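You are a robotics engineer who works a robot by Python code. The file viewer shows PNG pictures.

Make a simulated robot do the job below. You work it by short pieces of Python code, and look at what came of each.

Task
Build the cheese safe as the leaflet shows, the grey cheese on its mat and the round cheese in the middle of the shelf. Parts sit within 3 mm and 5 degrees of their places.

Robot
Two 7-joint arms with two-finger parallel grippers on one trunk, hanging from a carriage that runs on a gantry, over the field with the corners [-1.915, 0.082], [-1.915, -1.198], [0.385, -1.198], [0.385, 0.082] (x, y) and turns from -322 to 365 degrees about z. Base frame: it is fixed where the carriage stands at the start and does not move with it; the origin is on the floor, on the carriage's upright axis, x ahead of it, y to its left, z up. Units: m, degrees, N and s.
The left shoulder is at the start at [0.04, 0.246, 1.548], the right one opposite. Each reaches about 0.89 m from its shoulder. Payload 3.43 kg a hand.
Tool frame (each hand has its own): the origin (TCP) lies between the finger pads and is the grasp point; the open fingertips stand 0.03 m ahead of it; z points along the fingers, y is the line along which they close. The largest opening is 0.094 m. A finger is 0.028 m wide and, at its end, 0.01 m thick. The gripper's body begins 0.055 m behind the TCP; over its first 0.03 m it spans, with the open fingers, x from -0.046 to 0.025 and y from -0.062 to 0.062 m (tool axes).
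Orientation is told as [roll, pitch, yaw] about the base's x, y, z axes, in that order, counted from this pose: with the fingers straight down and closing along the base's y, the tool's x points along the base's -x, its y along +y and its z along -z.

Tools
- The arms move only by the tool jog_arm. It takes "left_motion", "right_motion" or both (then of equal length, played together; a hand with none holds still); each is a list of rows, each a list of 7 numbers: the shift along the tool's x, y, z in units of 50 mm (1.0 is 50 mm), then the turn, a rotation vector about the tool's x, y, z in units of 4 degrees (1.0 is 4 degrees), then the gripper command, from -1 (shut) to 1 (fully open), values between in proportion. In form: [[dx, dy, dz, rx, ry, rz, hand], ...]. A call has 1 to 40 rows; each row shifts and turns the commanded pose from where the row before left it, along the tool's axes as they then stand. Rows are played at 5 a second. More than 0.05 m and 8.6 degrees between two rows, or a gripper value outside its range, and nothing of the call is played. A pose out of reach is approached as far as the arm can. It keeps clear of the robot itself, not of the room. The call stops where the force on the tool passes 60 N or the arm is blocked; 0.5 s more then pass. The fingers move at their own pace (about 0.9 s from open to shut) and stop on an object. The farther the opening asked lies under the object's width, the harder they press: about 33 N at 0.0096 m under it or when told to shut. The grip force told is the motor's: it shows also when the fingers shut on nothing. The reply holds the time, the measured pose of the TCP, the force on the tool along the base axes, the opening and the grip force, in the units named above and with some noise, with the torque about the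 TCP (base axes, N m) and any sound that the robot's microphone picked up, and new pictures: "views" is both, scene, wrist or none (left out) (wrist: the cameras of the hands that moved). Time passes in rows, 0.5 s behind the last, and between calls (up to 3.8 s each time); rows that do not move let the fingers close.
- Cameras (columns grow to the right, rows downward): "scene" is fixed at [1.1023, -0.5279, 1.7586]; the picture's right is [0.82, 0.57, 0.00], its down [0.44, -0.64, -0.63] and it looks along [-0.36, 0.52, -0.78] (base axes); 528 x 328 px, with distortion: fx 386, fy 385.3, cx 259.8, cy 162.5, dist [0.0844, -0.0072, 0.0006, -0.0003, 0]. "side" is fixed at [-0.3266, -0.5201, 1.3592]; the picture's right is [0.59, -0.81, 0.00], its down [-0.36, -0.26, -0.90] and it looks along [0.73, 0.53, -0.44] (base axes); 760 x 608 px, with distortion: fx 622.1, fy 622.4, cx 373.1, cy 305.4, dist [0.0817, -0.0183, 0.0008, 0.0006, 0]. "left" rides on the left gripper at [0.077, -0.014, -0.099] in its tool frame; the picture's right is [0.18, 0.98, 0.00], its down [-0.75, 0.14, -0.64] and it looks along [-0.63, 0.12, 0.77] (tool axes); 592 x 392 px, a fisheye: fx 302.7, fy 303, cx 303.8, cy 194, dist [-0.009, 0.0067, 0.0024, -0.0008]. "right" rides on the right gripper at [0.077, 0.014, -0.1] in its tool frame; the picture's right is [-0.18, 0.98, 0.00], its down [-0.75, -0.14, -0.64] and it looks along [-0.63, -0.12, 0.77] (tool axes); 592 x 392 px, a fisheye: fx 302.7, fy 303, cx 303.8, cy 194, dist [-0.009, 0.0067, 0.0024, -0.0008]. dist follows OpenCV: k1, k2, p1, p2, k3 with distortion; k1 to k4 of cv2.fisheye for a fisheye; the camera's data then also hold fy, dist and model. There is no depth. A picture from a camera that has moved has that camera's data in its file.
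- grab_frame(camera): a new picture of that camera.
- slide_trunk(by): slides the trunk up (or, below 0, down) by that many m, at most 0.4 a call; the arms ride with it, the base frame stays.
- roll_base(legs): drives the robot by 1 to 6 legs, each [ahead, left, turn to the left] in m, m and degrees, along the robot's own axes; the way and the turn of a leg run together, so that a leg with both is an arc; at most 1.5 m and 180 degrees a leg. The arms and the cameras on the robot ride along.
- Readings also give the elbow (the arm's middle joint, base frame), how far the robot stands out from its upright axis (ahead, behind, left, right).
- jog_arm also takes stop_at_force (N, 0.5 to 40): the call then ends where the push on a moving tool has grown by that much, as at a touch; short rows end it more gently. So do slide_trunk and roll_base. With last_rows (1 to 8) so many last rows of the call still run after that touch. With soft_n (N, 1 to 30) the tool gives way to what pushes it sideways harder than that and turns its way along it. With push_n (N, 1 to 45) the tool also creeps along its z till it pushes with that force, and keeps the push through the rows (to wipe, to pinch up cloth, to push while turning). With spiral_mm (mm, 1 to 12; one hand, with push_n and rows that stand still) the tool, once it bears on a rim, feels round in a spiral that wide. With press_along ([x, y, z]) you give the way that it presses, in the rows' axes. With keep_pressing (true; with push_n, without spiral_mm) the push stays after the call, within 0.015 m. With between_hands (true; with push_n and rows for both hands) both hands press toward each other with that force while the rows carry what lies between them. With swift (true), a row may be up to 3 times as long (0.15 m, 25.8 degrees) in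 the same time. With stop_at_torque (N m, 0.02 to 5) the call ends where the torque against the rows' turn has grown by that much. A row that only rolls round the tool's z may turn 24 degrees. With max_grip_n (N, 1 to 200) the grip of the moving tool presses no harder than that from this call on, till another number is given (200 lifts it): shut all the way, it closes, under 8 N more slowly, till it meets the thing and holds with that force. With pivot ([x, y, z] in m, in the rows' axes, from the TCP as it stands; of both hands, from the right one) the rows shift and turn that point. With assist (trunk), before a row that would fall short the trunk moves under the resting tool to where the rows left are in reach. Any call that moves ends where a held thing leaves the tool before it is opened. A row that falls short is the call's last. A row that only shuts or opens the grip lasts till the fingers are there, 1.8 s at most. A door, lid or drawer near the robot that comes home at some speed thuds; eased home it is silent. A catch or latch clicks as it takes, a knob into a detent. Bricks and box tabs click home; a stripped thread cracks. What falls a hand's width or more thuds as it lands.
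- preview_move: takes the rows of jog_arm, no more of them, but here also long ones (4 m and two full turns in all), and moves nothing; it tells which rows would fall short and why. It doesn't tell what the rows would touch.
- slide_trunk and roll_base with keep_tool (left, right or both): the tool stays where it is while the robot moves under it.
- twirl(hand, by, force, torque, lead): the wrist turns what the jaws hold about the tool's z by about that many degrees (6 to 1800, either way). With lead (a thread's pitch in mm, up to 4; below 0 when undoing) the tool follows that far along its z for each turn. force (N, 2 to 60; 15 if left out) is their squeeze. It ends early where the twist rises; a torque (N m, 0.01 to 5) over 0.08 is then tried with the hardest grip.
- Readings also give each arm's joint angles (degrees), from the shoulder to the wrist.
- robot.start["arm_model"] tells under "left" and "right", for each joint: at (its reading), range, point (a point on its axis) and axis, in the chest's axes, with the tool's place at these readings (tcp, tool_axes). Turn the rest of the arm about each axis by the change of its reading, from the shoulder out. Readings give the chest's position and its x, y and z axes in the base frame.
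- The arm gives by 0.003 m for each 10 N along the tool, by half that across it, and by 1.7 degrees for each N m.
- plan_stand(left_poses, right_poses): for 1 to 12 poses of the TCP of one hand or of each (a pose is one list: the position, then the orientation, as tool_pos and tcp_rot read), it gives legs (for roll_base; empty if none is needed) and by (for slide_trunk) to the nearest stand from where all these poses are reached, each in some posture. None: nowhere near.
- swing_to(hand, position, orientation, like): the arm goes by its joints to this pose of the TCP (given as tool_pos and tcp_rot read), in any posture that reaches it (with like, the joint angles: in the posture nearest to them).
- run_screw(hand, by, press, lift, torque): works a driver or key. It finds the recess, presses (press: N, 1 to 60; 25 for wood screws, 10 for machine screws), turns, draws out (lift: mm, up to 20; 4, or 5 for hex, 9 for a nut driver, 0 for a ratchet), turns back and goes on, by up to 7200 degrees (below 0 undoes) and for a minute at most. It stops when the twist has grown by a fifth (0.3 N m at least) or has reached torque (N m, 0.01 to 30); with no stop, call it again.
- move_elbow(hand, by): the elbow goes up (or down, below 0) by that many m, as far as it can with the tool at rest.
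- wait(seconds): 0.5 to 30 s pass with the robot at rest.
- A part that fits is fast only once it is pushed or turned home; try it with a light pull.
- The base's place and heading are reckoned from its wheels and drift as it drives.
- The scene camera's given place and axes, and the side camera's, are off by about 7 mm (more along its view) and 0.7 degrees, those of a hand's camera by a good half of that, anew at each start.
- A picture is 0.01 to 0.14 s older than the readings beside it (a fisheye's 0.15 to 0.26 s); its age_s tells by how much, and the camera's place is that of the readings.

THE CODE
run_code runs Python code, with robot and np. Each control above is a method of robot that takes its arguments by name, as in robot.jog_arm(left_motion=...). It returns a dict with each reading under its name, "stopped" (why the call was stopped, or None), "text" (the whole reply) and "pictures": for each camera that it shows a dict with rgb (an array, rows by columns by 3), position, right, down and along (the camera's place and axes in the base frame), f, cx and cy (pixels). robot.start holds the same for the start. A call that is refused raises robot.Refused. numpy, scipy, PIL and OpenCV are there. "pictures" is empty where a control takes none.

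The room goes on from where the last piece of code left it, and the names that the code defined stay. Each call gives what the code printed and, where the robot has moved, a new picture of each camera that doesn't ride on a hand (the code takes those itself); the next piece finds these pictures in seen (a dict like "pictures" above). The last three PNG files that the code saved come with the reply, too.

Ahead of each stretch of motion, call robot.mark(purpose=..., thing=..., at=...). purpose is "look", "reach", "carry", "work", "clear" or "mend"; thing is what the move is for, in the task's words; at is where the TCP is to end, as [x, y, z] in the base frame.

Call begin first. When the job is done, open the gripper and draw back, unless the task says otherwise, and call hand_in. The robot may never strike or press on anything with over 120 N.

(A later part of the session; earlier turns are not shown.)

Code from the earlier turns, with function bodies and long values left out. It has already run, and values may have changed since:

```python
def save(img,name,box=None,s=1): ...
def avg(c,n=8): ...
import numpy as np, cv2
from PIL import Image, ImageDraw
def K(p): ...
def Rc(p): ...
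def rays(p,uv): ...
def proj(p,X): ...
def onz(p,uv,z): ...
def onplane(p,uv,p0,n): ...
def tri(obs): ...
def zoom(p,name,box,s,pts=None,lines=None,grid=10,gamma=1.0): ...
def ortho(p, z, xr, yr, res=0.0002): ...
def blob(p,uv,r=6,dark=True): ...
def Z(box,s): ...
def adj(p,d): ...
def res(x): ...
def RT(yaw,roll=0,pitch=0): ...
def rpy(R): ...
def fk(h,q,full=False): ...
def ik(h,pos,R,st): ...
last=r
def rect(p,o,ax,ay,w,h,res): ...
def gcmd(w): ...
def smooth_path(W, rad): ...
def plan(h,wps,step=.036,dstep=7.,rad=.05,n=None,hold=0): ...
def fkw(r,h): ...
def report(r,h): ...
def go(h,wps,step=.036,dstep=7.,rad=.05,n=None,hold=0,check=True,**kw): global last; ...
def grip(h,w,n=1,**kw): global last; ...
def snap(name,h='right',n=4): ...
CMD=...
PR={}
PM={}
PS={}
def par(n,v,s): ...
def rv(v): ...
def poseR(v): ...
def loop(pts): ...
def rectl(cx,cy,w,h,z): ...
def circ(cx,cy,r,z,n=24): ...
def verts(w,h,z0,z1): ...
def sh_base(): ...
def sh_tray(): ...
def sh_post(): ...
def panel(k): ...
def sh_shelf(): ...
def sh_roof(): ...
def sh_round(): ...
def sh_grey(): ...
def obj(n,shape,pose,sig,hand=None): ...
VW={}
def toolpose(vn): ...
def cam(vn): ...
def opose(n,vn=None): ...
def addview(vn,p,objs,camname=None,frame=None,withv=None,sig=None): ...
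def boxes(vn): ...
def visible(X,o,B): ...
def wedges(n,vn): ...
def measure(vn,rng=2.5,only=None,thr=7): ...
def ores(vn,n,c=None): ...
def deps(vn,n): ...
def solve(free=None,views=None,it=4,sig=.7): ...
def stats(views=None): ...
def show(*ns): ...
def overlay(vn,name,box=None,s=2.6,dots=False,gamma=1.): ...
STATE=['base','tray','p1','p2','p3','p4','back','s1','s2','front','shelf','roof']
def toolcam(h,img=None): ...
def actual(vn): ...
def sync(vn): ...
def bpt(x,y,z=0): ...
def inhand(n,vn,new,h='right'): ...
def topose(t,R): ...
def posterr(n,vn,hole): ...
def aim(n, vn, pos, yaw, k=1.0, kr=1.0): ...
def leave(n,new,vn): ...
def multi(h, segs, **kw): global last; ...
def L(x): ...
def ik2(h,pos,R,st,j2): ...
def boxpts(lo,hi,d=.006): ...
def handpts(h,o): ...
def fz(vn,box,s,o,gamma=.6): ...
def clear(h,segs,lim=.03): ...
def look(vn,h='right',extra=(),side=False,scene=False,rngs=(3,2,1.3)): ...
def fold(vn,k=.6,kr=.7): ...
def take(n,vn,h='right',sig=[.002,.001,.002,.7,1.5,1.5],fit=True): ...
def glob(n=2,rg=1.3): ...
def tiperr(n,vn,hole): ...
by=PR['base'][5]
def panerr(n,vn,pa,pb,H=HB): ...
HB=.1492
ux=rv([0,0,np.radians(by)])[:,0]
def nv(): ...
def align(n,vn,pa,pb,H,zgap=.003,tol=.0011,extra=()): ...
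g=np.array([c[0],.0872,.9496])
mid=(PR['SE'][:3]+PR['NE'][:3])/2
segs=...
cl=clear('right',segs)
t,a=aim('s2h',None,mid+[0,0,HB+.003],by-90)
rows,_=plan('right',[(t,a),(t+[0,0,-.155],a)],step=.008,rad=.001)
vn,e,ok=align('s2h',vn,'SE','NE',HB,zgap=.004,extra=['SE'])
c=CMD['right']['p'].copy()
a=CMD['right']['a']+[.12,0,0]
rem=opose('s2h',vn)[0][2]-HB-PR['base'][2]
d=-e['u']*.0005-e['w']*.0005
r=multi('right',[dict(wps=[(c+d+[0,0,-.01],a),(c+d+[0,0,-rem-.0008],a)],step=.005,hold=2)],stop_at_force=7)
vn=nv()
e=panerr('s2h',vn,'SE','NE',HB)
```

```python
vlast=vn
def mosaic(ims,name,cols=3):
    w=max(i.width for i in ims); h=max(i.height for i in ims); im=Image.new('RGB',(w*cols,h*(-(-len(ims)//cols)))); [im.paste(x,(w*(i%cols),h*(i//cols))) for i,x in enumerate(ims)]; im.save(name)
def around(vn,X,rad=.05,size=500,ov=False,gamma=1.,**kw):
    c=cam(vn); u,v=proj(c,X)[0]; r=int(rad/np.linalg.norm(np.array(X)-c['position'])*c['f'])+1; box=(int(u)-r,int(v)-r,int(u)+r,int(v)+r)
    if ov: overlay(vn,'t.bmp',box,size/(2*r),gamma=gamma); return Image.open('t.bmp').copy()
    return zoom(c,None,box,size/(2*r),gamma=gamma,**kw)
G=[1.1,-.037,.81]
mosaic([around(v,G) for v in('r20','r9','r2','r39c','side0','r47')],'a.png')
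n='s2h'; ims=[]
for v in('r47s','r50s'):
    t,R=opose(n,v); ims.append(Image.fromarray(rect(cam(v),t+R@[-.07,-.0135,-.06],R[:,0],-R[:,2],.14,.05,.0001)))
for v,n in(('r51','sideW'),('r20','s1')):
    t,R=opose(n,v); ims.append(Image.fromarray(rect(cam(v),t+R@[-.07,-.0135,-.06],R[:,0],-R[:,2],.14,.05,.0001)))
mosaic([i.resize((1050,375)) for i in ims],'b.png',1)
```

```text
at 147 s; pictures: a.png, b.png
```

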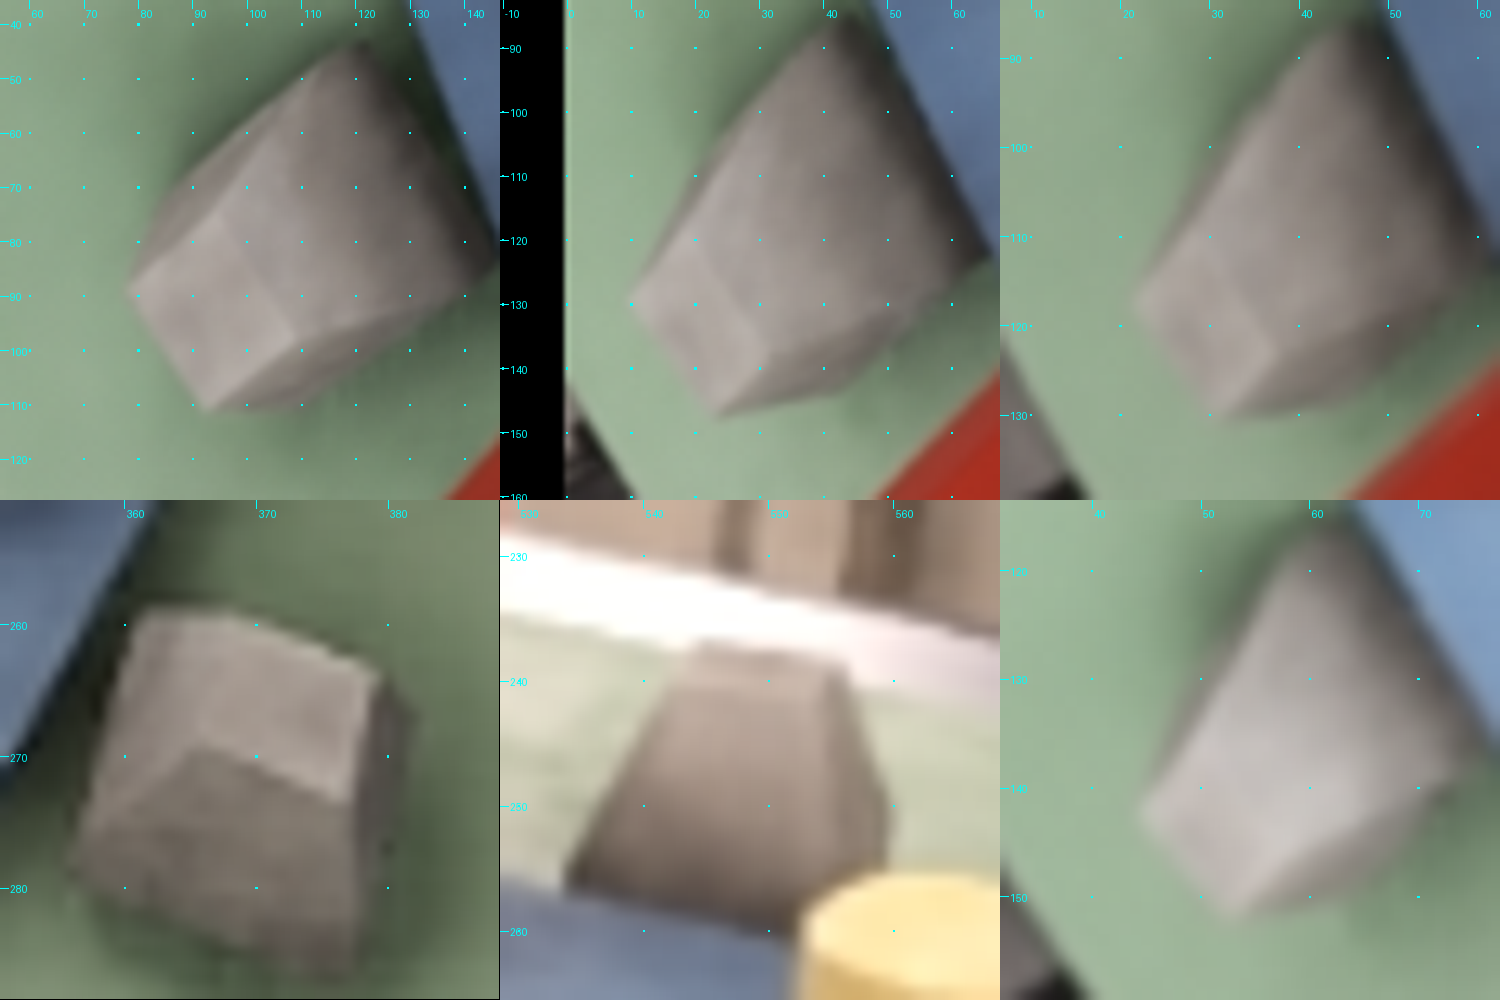

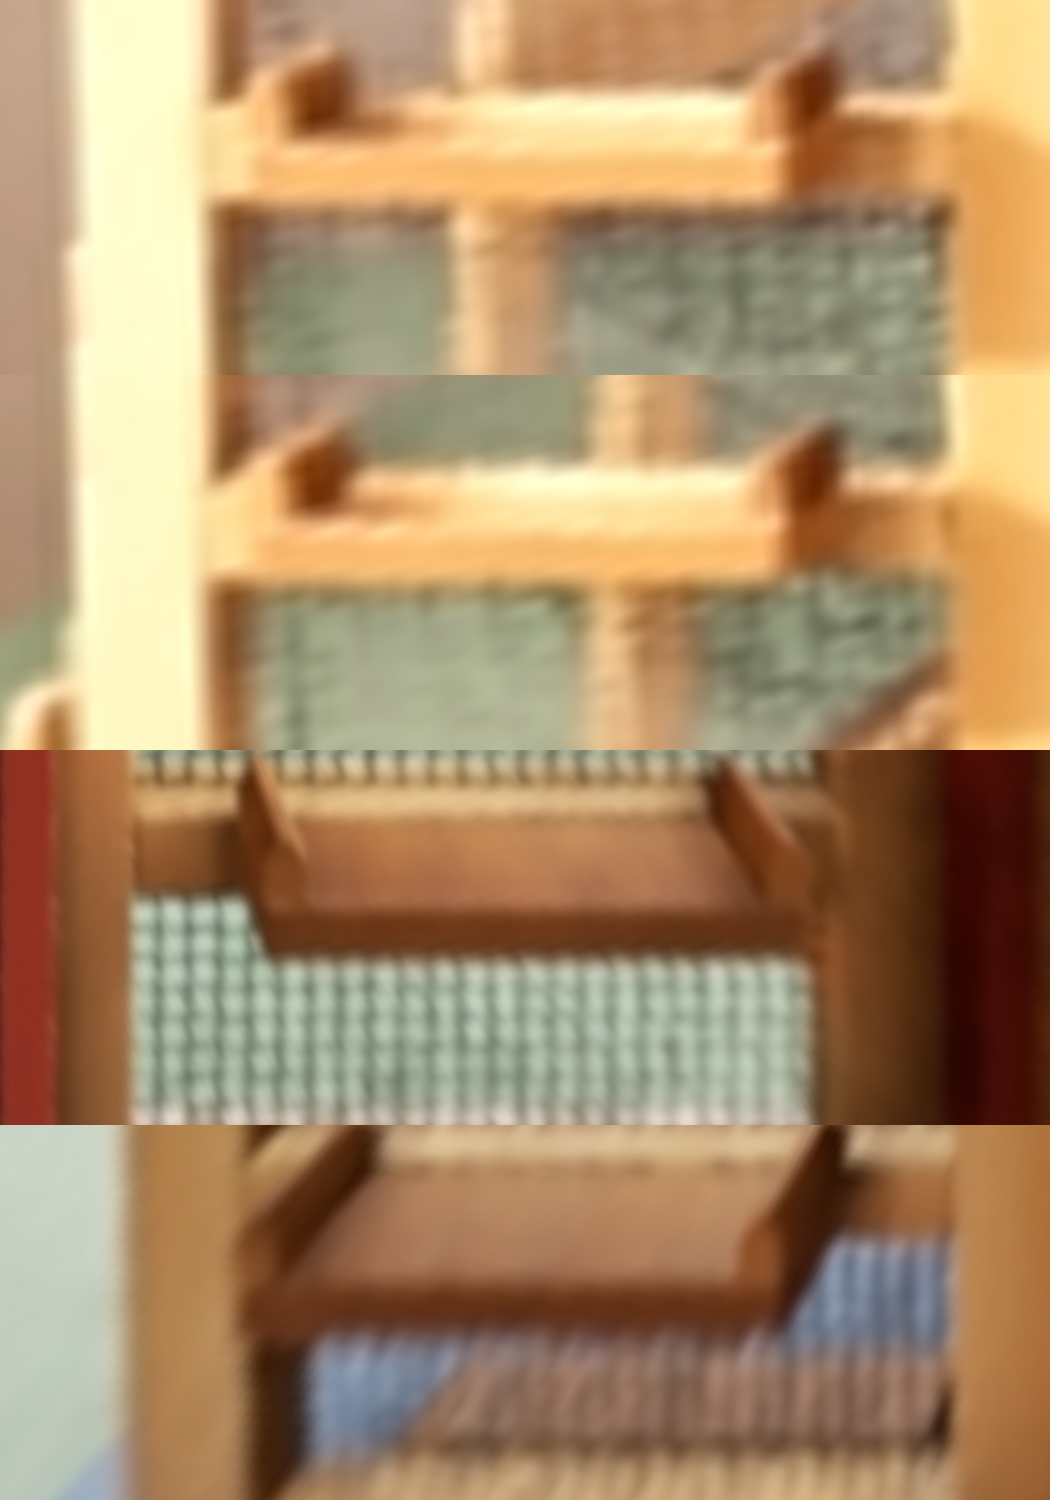

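```python
c20,c39=cam('r20'),cam('r39c')
top=[tri([(c20,a),(c39,b)]) for a,b in [((94.5,75.5),(365.8,269.3)),((78,89.3),(377.2,273.3)),((92.3,111.2),(379.3,263.7)),((108.7,98.5),(368,259.3))]]
bot=[tri([(c20,a),(c39,b)]) for a,b in [((119.5,42.5),(355.7,277.8)),((145.5,84.5),(361,258.7))]]
for x in top+bot: print(x)
T=np.array([x[0] for x in top]); cen=T.mean(0); d=(T[1]-T[0]+T[2]-T[3]); yg=np.degrees(np.arctan2(d[1],d[0])); print(cen,yg,np.linalg.norm(d)/2)
PR['d_grey'][:]=PM['d_grey'][:]=[np.linalg.norm(bot[0][0]-bot[1][0]),np.linalg.norm(d)/2,cen[2]-.7855]
obj('grey','grey',[cen[0],cen[1],.7855,0,0,yg],[.003,.003,.001,0,0,3]); obj('round','round',[1.003,-.107,.8255,0,0,0],[.003,.003,.003,0,0,0]); STATE+=['grey','round']
vg=['r20','r21','r9','r2','r39c','scene0','side0','r47','r26','r45']
for v in vg: VW[v]['objs']+=['grey','round']
for rg in(3,2,1.5):
    for v in vg: measure(v,rg,only=['grey','round'],thr=3)
    solve(['grey','round','d_grey','d_round'],vg)
show('grey','d_grey','round','d_round')
mosaic([around(v,G,ov=True) for v in('r20','r9','r26','r39c','side0','r47')],'a.png')
mosaic([around(v,[1.003,-.107,.81],ov=True) for v in('r45','r9','r26','r39c','side0','r47')],'b.png')
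```

```text
(array([ 1.0897, -0.0487,  0.8279]), [0.5, 0.5])
(array([ 1.1165, -0.0433,  0.8289]), [0.1, 0.1])
(array([ 1.1109, -0.0169,  0.8294]), [0.3, 0.3])
(array([ 1.0832, -0.0226,  0.8305]), [0.5, 0.5])
(array([ 1.0773, -0.0653,  0.7877]), [0.8, 0.8])
(array([ 1.066 , -0.012 ,  0.7895]), [1.9, 1.9])
[ 1.1001 -0.0329  0.8292] 11.63629289890717 0.02782245567996386
grey [ 1.0997 -0.0331  0.7854  0.      0.     11.5531] +- [0.0002 0.0001 0.0003 0.     0.     0.2156]
d_grey [0.0568 0.0287 0.0441] +- [0.0002 0.0002 0.0003]
round [ 1.0044 -0.1084  0.822   0.      0.      0.    ] +- [0.0002 0.0001 0.0002 0.     0.     0.    ]
d_round [0.0252 0.035 ] +- [0.0001 0.    ]
at 147 s; pictures: a.png, b.png
```

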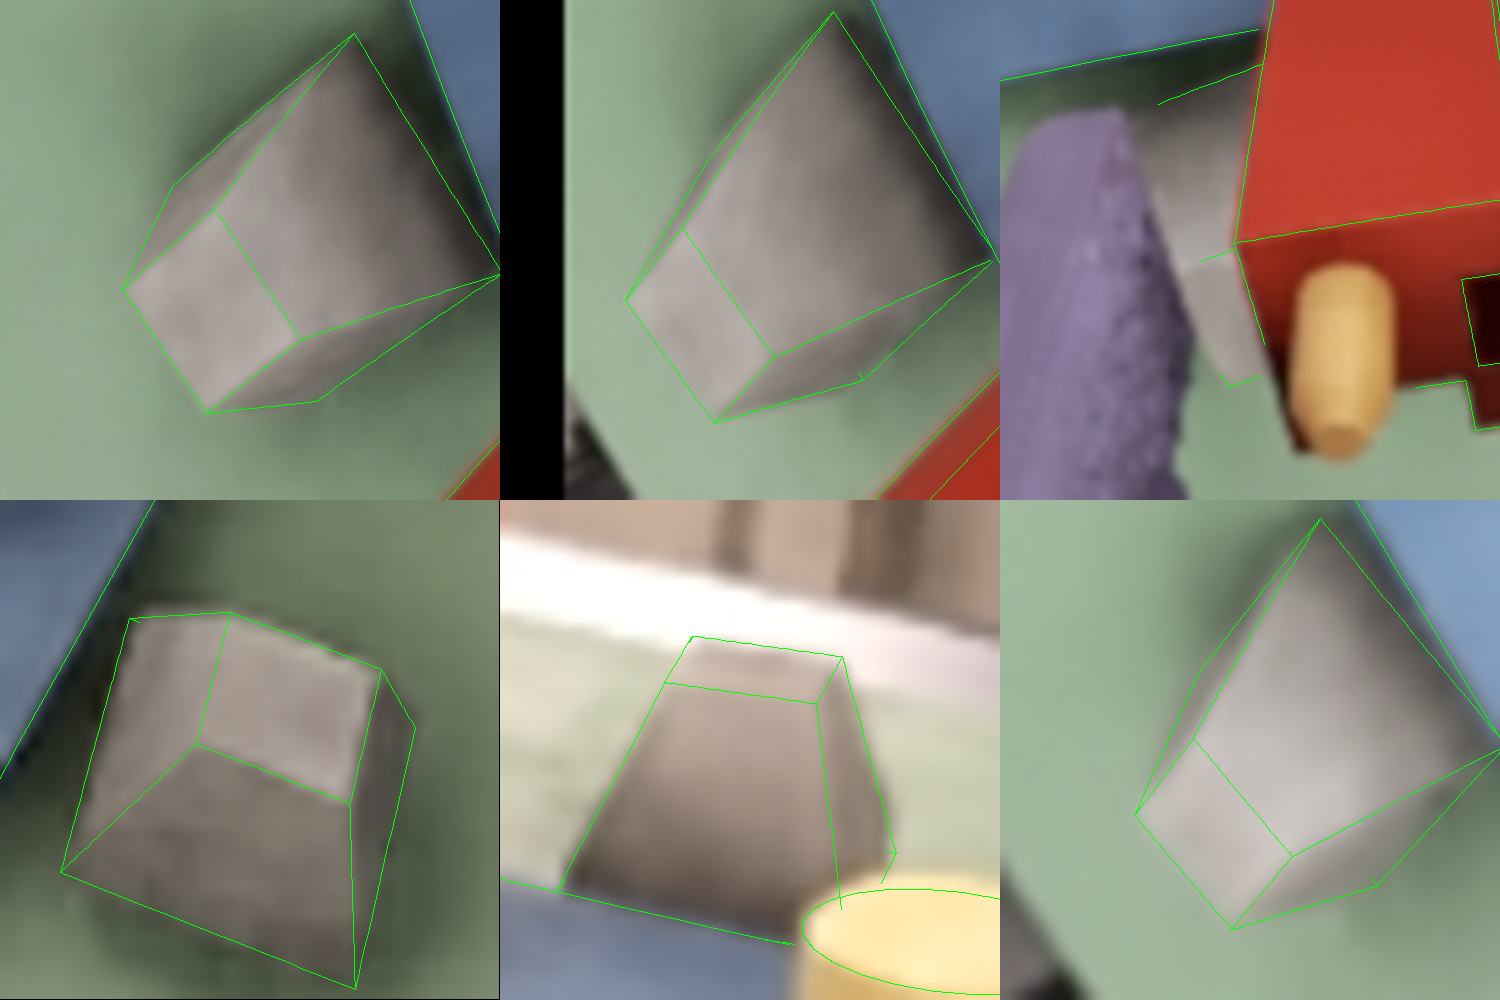

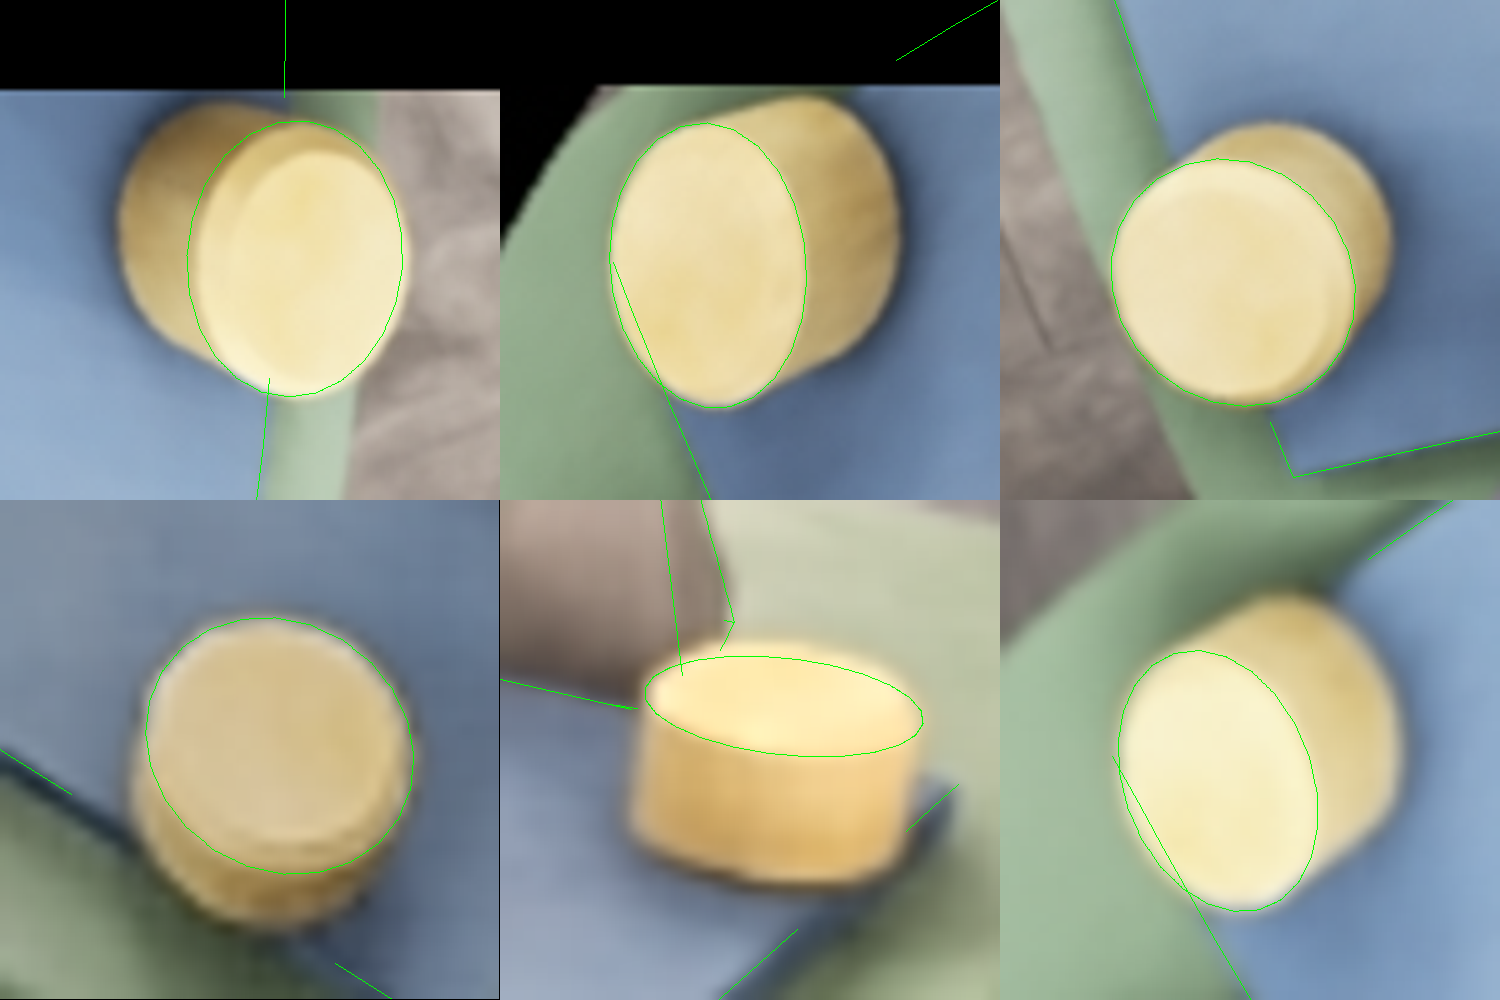

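```python
vn=vlast; leave('s2h','sideE',vn); PR['sideE'][3:5]=PM['sideE'][3:5]=0; PS['sideE'][3:5]=.2; fold(vn,[.7,.7,1],.6)
PR['d_round'][1]=PM['d_round'][1]=.0305
c=CMD['right']['p'].copy()
robot.mark(purpose='clear',thing='right side panel',at=L([c[0],c[1],1.03]))
multi('right',[dict(wps=[(c,None,.032)],n=1)])
g=PR['grey'][:3]+[0,0,.043]; ya=PR['grey'][5]+90
segs=[dict(wps=[([c[0],c[1],1.035],None),([g[0],g[1],1.025],ya,.07)],rad=.035,step=.042)]
cl=clear('right',segs); assert min(cl.values())>.007
robot.mark(purpose='reach',thing='grey cheese',at=L(g))
multi('right',segs)
def trunk(by):
    global last
    z0=last['chest position'][2]; r=robot.slide_trunk(by=by); last=r
    for h in CMD: CMD[h]['p']=CMD[h]['p']+[0,0,r['chest position'][2]-z0]
    report(r,'right'); print('   left',r['left_tool_pos'],r['left_ft_force']); return r
trunk(-.14)
vn=nv(); look(vn,extra=['grey'],side=False,scene=False); overlay(vn,'a.png',(0,0,592,300),2.7)
```

```text
t 148.2 stop: None | cmd [ 0.5822 -0.0179  0.9626] [ 0.1092 -0.1097 84.5169] | d(mm) [ 0.1 -0.1 -0.2] [0.1, -0.3, 84.3] F [0.5, 0.2, 0.0] T [0.01, 0.0, -0.01] open 0.0322 0.1
   q [55.1, 41.1, -105.1, 96.7, -52.7, -29.9, 145.8] chest z 1.5485 ['left_mean force: [0.19, -0.13, -0.26]', 'right_mean force: [-0.04, -0.13, -0.41]', "right joints allow a turn about the tool's z of: [30.0, -340.0]"]
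rows 16 clearances: hand-sideE 12mm@0.5
t 151.9 stop: None | cmd [ 1.0997 -0.0331  1.025 ] [  0.       0.     101.5531] | d(mm) [2.  1.4 0.1] [0.1, 0.1, 101.7] F [-0.1, -0.2, -1.3] T [0.03, -0.03, 0.0] open 0.0696 0.0
   q [58.2, 70.5, -110.7, 47.1, -42.5, 23.2, 68.6] chest z 1.5512 ["right joints allow a turn about the tool's z of: [360.0, -250.0]"]
t 154.1 stop: None | cmd [ 1.0997 -0.0331  0.8831] [  0.       0.     101.5531] | d(mm) [1.6 1.6 2.2] [0.0, 0.1, 101.7] F [0.9, -0.4, 0.0] T [0.0, 0.03, 0.02] open 0.0696 0.0
   q [58.8, 70.8, -111.2, 47.7, -42.5, 22.9, 68.8] chest z 1.4093 []
   left [0.107, 0.2219, 1.0001] [0.0, 1.1, 0.4]
r52 cam-cmd [2.  1.4 1.5] read-cmd [1.6 1.6 2.2] fk-cmd [1.8 2.2 2. ] rpy [ -0.     0.07 101.56]
r52 178 med 0.34 | 
actual [ 1.1022 -0.0311  0.8851] [  0.03   0.06 101.55] minus cmd [2.5 2.  2. ] [ 0.03  0.06 -0.01] dv [0.7 0.3 0.1] [ 0.01  0.03 -0.02]
grey [ 1.0999 -0.0331  0.7852  0.      0.     11.3446] +- [0.0001 0.0001 0.0001 0.     0.     0.1459]
at 154 s; pictures: scene, side, a.png
```

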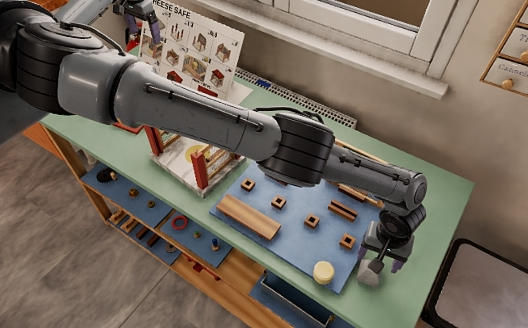

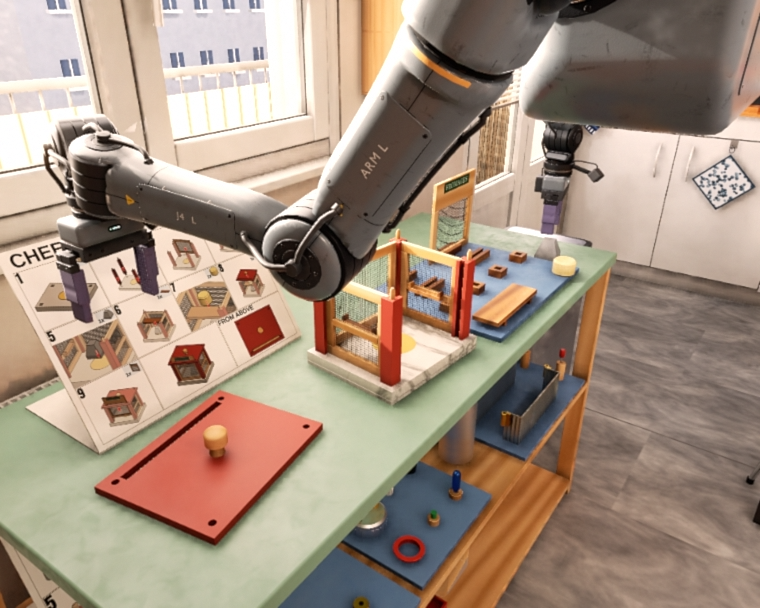

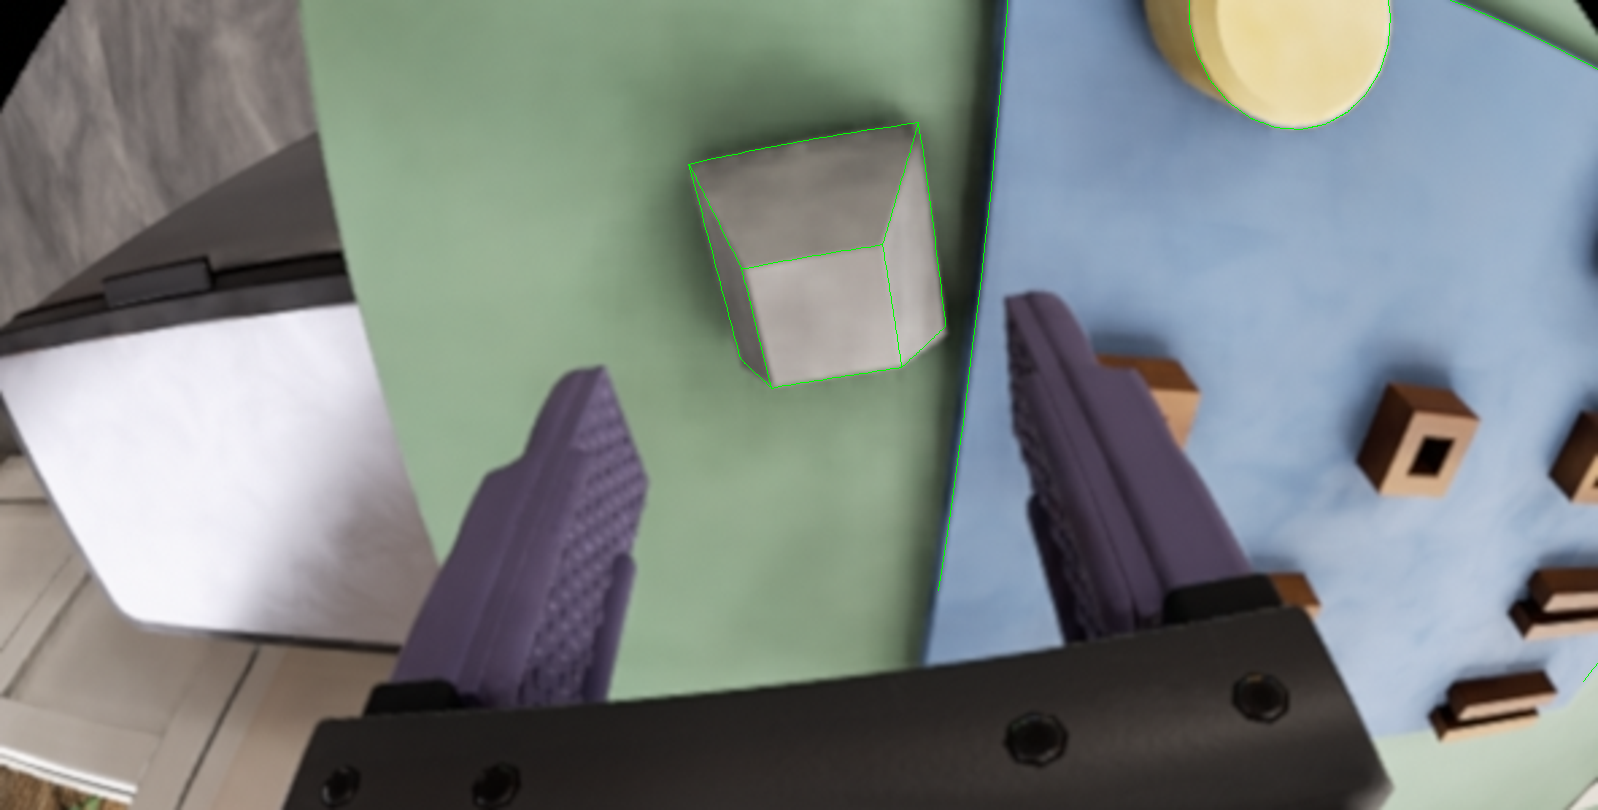

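```python
fold(vn,.75,.6); g=PR['grey'][:3]+[0,0,.0425]; ya=PR['grey'][5]+90
multi('right',[dict(wps=[(g+[0,0,.03],ya,.068),(g,ya,.062)],step=.02,hold=1)])
vn=nv(); look(vn); d=actual(vn)[0]-g; print(d*1000)
assert np.abs(d).max()<.0025
grip('right',0,n=3,max_grip_n=12)
vn=nv(); look(vn); overlay(vn,'a.png',(130,0,470,270),4.5)
```

```text
t 156.1 stop: None | cmd [ 1.0999 -0.0331  0.8277] [  0.       0.     101.3446] | d(mm) [0.1 0.3 1.6] [0.1, 0.1, 101.7] F [0.4, 0.6, -0.2] T [0.0, 0.04, 0.03] open 0.0627 0.0
   q [48.3, 60.5, -110.7, 32.8, -34.9, 30.0, 72.0] chest z 1.4093 ["right joints allow a turn about the tool's z of: [120.0, -270.0]"]
r53 cam-cmd [-0.8  0.7  1.4] read-cmd [0.1 0.3 1.6] fk-cmd [0.1 0.3 2.1] rpy [  0.1    0.07 101.66]
r53 135 med 0.35 | 
actual [ 1.1001 -0.0325  0.8281] [  0.09   0.05 101.64] minus cmd [0.1 0.6 0.5] [0.09 0.05 0.3 ] dv [ 0.3  0.1 -1.2] [ 0.02 -0.   -0.02]
[0.1491 0.5671 0.4738]
t 158.3 stop: None | cmd [ 1.0999 -0.0331  0.8277] [  0.       0.     101.3446] | d(mm) [-0.4  0.7  1.5] [0.1, 0.1, 101.7] F [-0.8, 0.6, -0.2] T [0.0, -0.01, 0.01] open 0.0495 10.4
   q [48.3, 60.5, -110.7, 32.8, -34.9, 30.0, 71.9] chest z 1.4093 ['left_mean force: [-0.21, -0.22, -0.14]', 'right_mean force: [0.0, -0.09, -0.01]', "right joints allow a turn about the tool's z of: [120.0, -270.0]"]
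r54 cam-cmd [-1.3  1.2  1.4] read-cmd [-0.4  0.7  1.5] fk-cmd [0.  0.3 2. ] rpy [  0.12   0.07 101.66]
r54 128 med 0.33 | 
actual [ 1.0996 -0.0317  0.8282] [  0.11   0.05 101.68] minus cmd [-0.3  1.3  0.5] [0.11 0.05 0.33] dv [ 0.2  0.6 -1.1] [ 0.02 -0.    0.02]
at 158 s; pictures: scene, side, a.png
```

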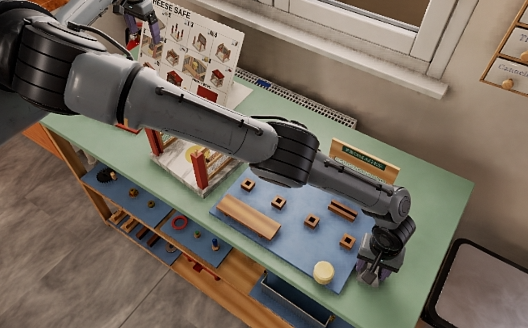

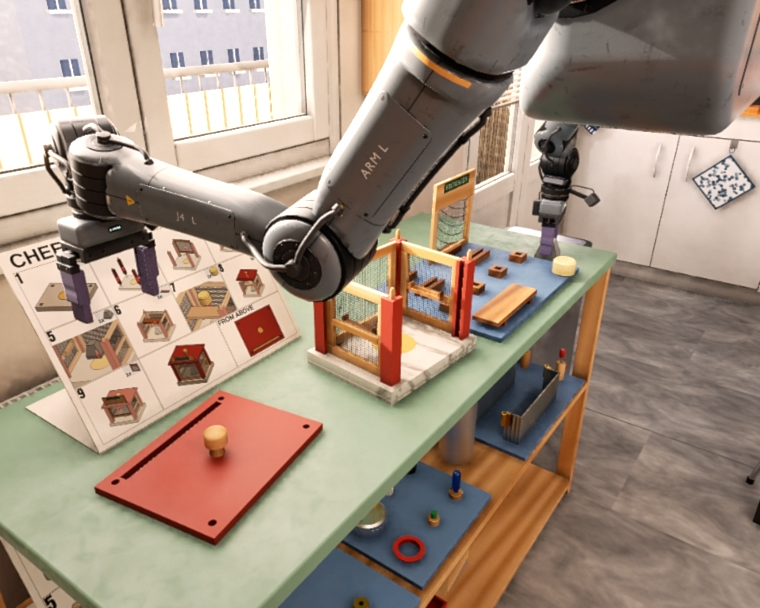

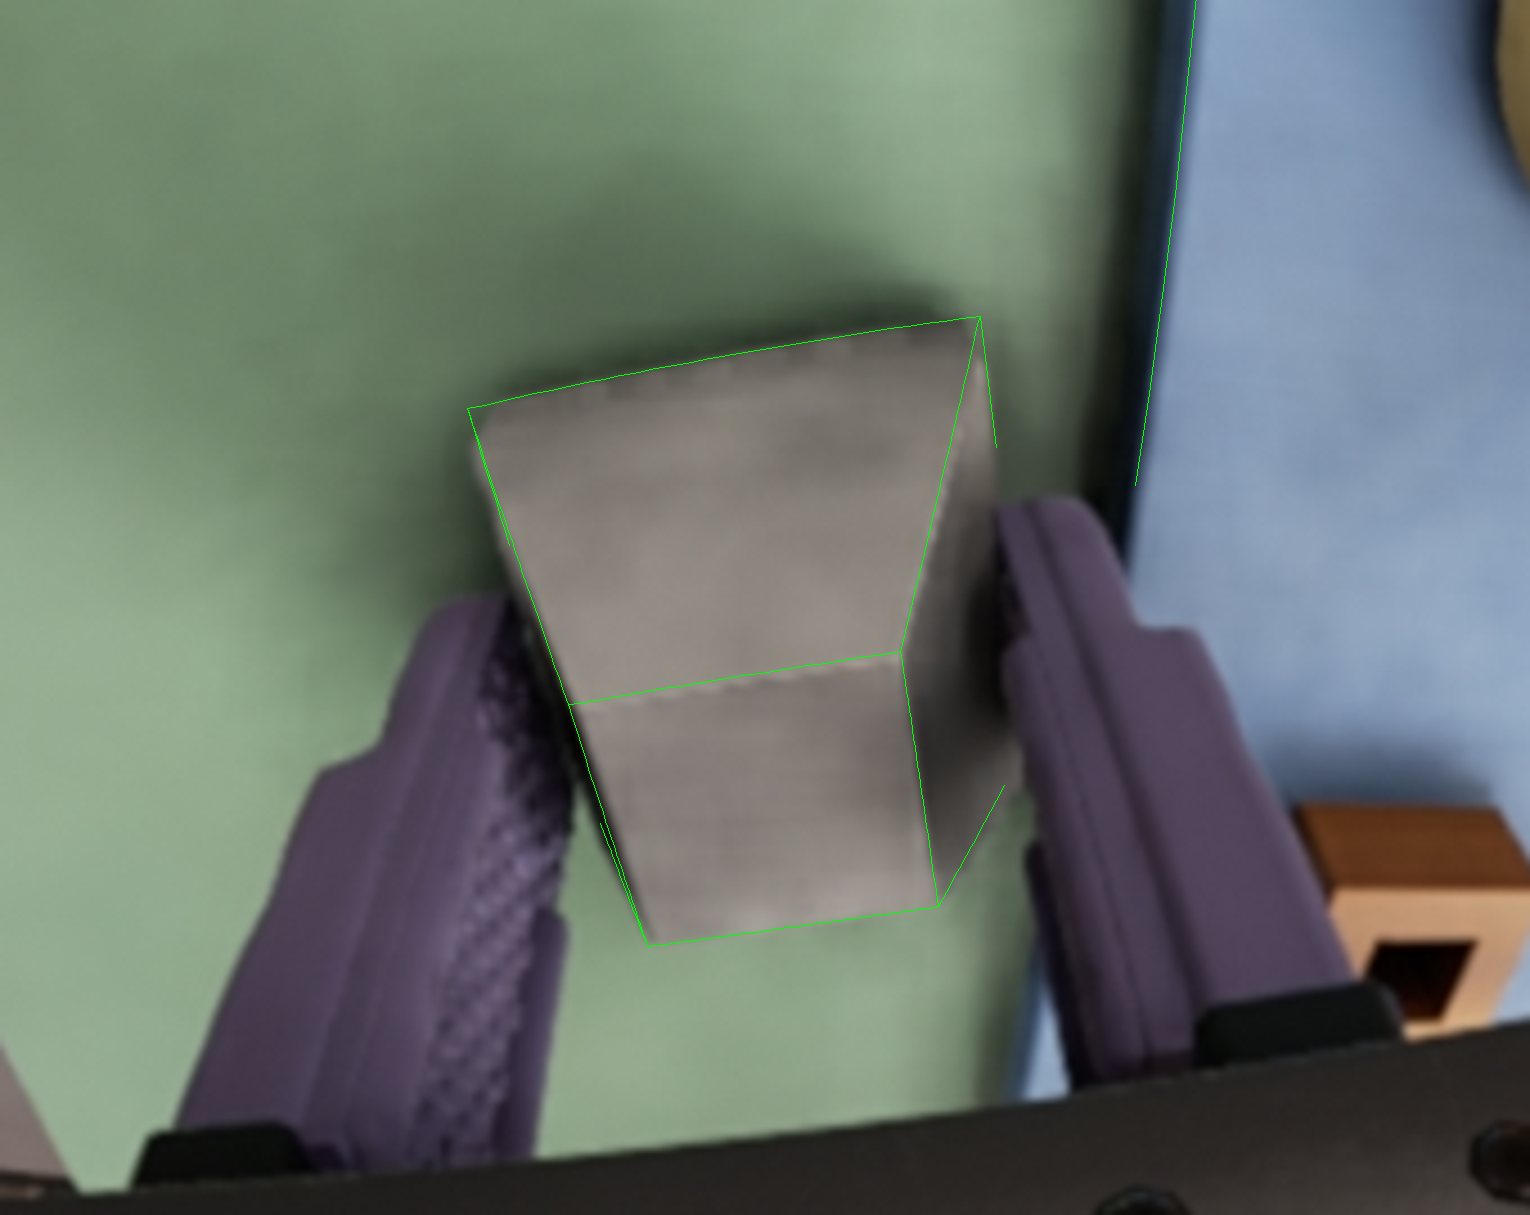

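```python
take('grey',vn,sig=[.001,.001,.001,1,1,1.5]); fold(vn,.5,.5)
c=CMD['right']['p'].copy(); mat=bpt(0,0)
robot.mark(purpose='carry',thing='grey cheese',at=L(mat+[0,0,.043]))
multi('right',[dict(wps=[(c+[0,0,.02],None)],n=3,hold=2)])
vn=nv(); look(vn,extra=['greyh']); overlay(vn,'a.png',(130,0,470,270),4.5)
```

```text
in hand [ -0.0014  -0.0007  -0.0437  -0.8652   1.3564 -90.9217]
t 159.4 stop: None | cmd [ 1.0999 -0.0324  0.8481] [  0.0493   0.0301 101.5032] | d(mm) [-0.8  0.1  2.5] [0.1, 0.1, 101.7] F [-0.2, 0.3, -1.0] T [0.0, 0.01, -0.02] open 0.0495 10.0
   q [51.9, 64.9, -109.8, 39.5, -38.2, 26.5, 70.3] chest z 1.4093 ['left_mean force: [0.09, -0.3, 0.22]', 'right_mean force: [0.19, -0.45, -0.71]', "right joints allow a turn about the tool's z of: [140.0, -260.0]"]
r55 cam-cmd [-1.4  0.5  1.1] read-cmd [-0.8  0.1  2.5] fk-cmd [-0.8  0.8  1.8] rpy [  0.15   0.12 101.73]
r55 144 med 0.31 | 
actual [ 1.0991 -0.0319  0.8498] [  0.14   0.12 101.73] minus cmd [-0.8  0.5  1.7] [0.09 0.09 0.23] dv [ 0.2  0.  -0.1] [ 0.   -0.01  0.  ]
greyh [ -0.0014  -0.0007  -0.0438  -0.8156   1.4891 -91.0047] +- [0.0001 0.0001 0.0002 0.1714 0.191  0.1773]
at 159 s; pictures: scene, side, a.png
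```

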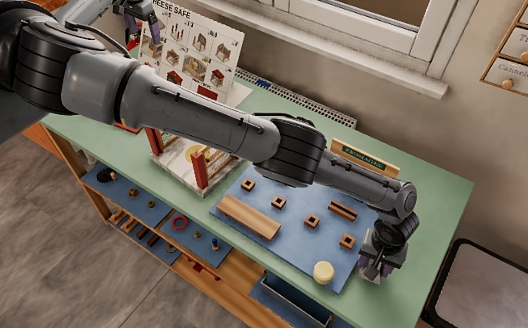

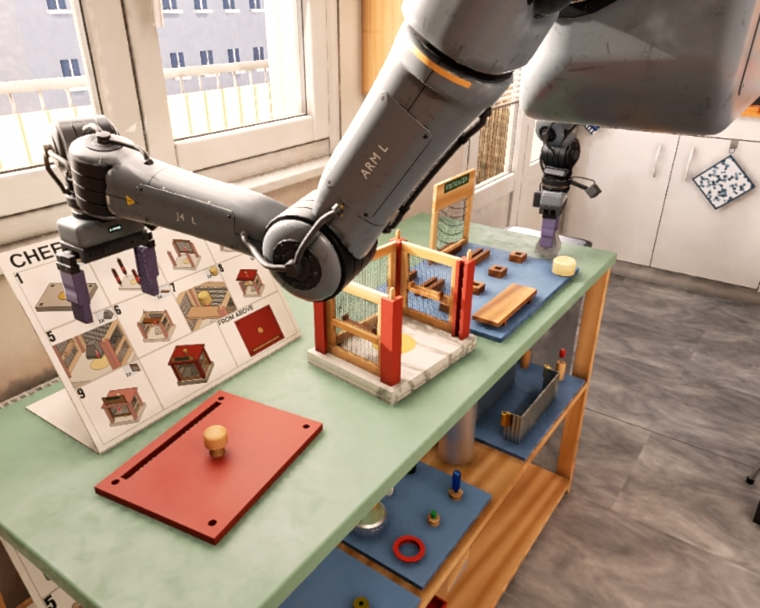

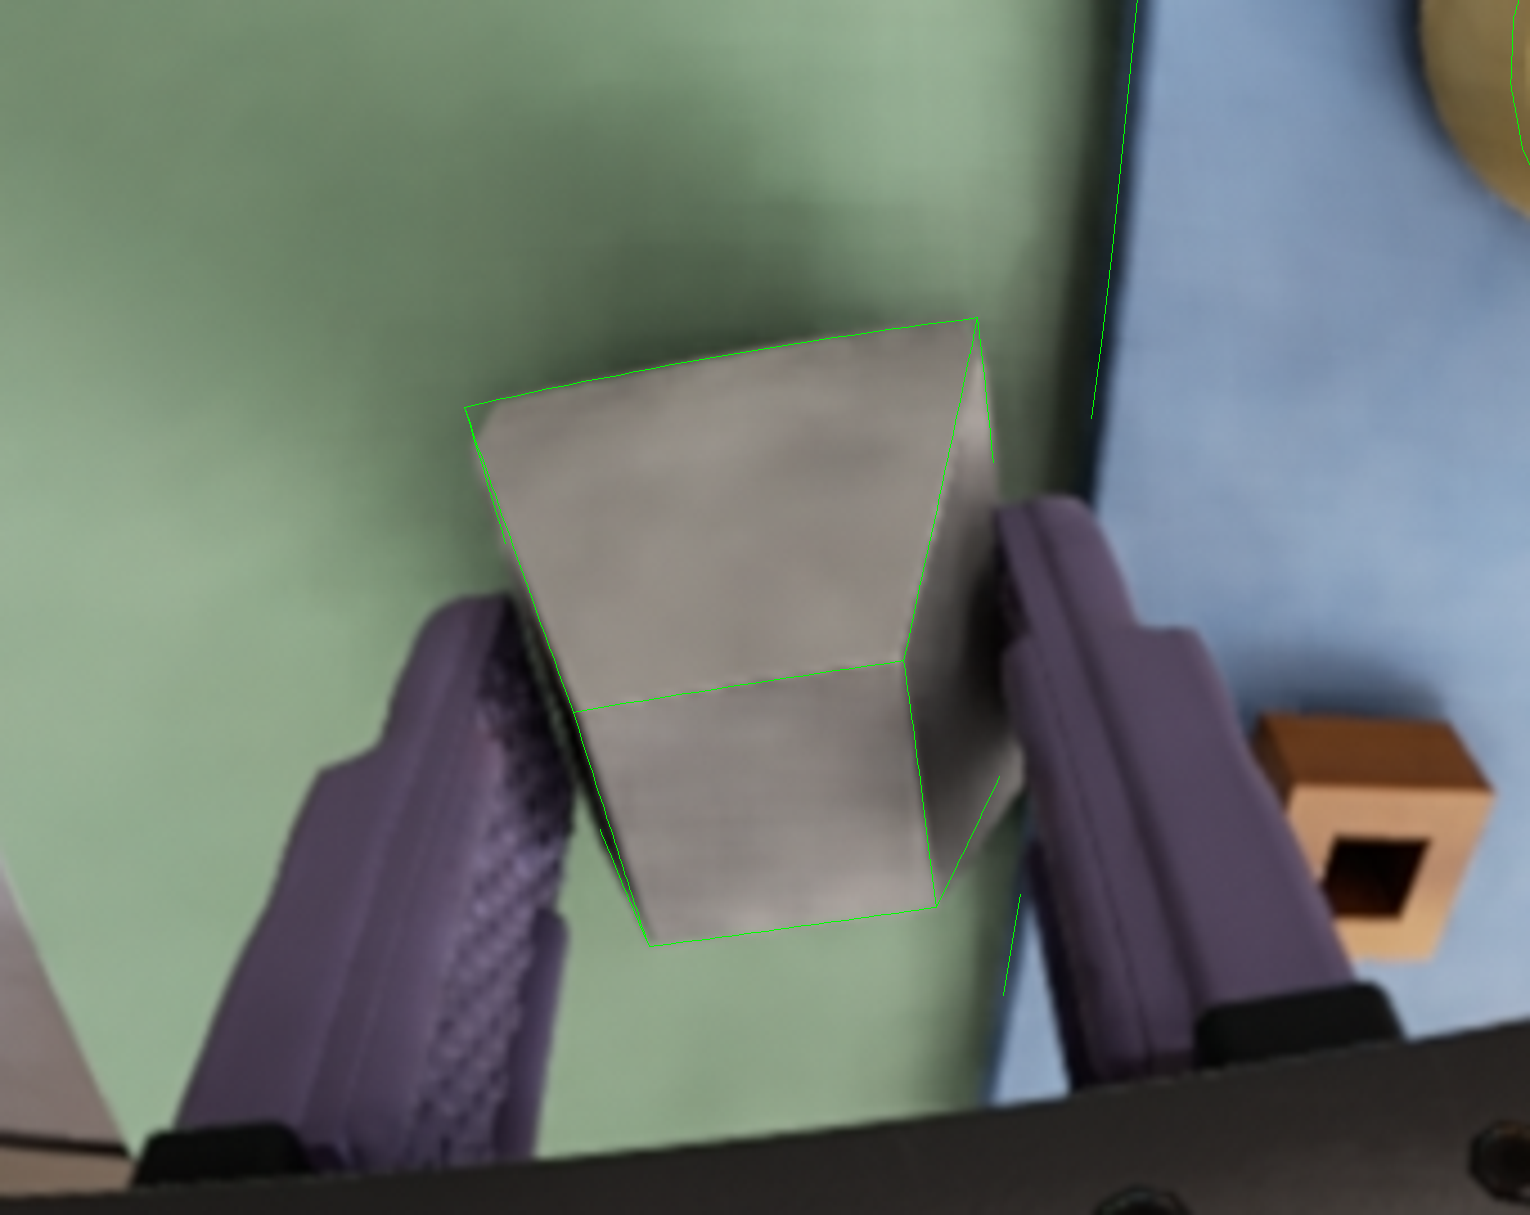

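```python
PR['greyh'][:]=PM['greyh'][:]=[-.0008,-.0001,-.0434,0,0,-90.4]; PS['greyh'][3:]=.2
for v in VW: 
    if 'greyh' in VW[v]['obs']: VW[v]['obs'].pop('greyh'); VW[v]['frozen']=True
r=trunk(.138); assert not r['stopped'] and r['right_opening']>.0485
c=CMD['right']['p'].copy(); t,a=aim('greyh',None,mat,by); print(t,a)
segs=[dict(wps=[([.75,-.01,1.035],90),([t[0]+.005,t[1],1.035],a),(t+[0,0,.13],a)],step=.03,rad=.04,hold=2)]
cl=clear('right',segs); assert min(list(cl.values())+[1])>.012
r=multi('right',segs); assert not r['stopped']
vn=nv(); look(vn,extra=['sideE','sideW','backP'],side=True); overlay(vn,'a.png',(0,0,592,300),2.7); panerr('sideE',vn,'SE','NE',HB)
```

```text
t 161.7 stop: None | cmd [ 1.0999 -0.0324  0.9853] [  0.0493   0.0301 101.5032] | d(mm) [-0.6  0.6  1.7] [0.1, 0.1, 101.7] F [-1.0, -0.9, -0.2] T [-0.03, 0.02, 0.03] open 0.0495 9.4
   q [52.9, 64.8, -112.4, 39.8, -36.7, 27.3, 71.8] chest z 1.5465 []
   left [0.1074, 0.2206, 1.1348] [-0.1, 0.0, 1.1]
[0.4852 0.0106 0.8501] [ 0.      0.     84.9929]
rows 26 clearances: 
t 167.0 stop: None | cmd [0.4852 0.0106 0.9801] [ 0.      0.     84.9929] | d(mm) [0.3 1.3 0.6] [0.1, 0.2, 85.2] F [0.7, 0.0, -2.0] T [0.0, -0.01, -0.05] open 0.0495 9.8
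   q [56.4, 26.4, -100.1, 89.3, -63.0, -29.2, 154.6] chest z 1.5462 ['left_mean force: [0.39, -0.15, 0.14]', 'right_mean force: [0.01, -0.03, -1.34]', "right joints allow a turn about the tool's z of: [20.0, -350.0]"]
r56 cam-cmd [-1.3  0.3 -0.2] read-cmd [0.3 1.3 0.6] fk-cmd [-0.2  1.9  0.9] rpy [ 0.14  0.16 85.18]
r56 505 med 0.2 | r56s 709 med 0.13 | 
actual [0.4846 0.0116 0.9815] [ 0.1   0.22 85.21] minus cmd [-0.6  1.   1.4] [0.1  0.22 0.22] dv [-0.2 -0.1  0.9] [-0.07 -0.04  0.03]
sideE [  0.5831   0.0002   0.9573  -0.0097  -0.0511 -95.483 ] +- [0.0005 0.0002 0.0005 0.1956 0.1986 0.2885]
sideW [ 0.3855  0.0189  0.9566 -0.0307 -0.0957 84.6268] +- [0.0002 0.002  0.0001 0.1011 0.1947 0.0981]
backP [ 0.4935  0.0849  0.9565  0.2415  0.0489 -5.331 ] +- [0.002  0.0002 0.0002 0.1961 0.1412 0.147 ]
{'along': -0.5, 'latA': 1.3, 'latB': 1.4, 'z': -149.6, 'topal': -0.5, 'toplat': 1.4, 'span': 150.3}
at 167 s; pictures: scene, side, a.png
```

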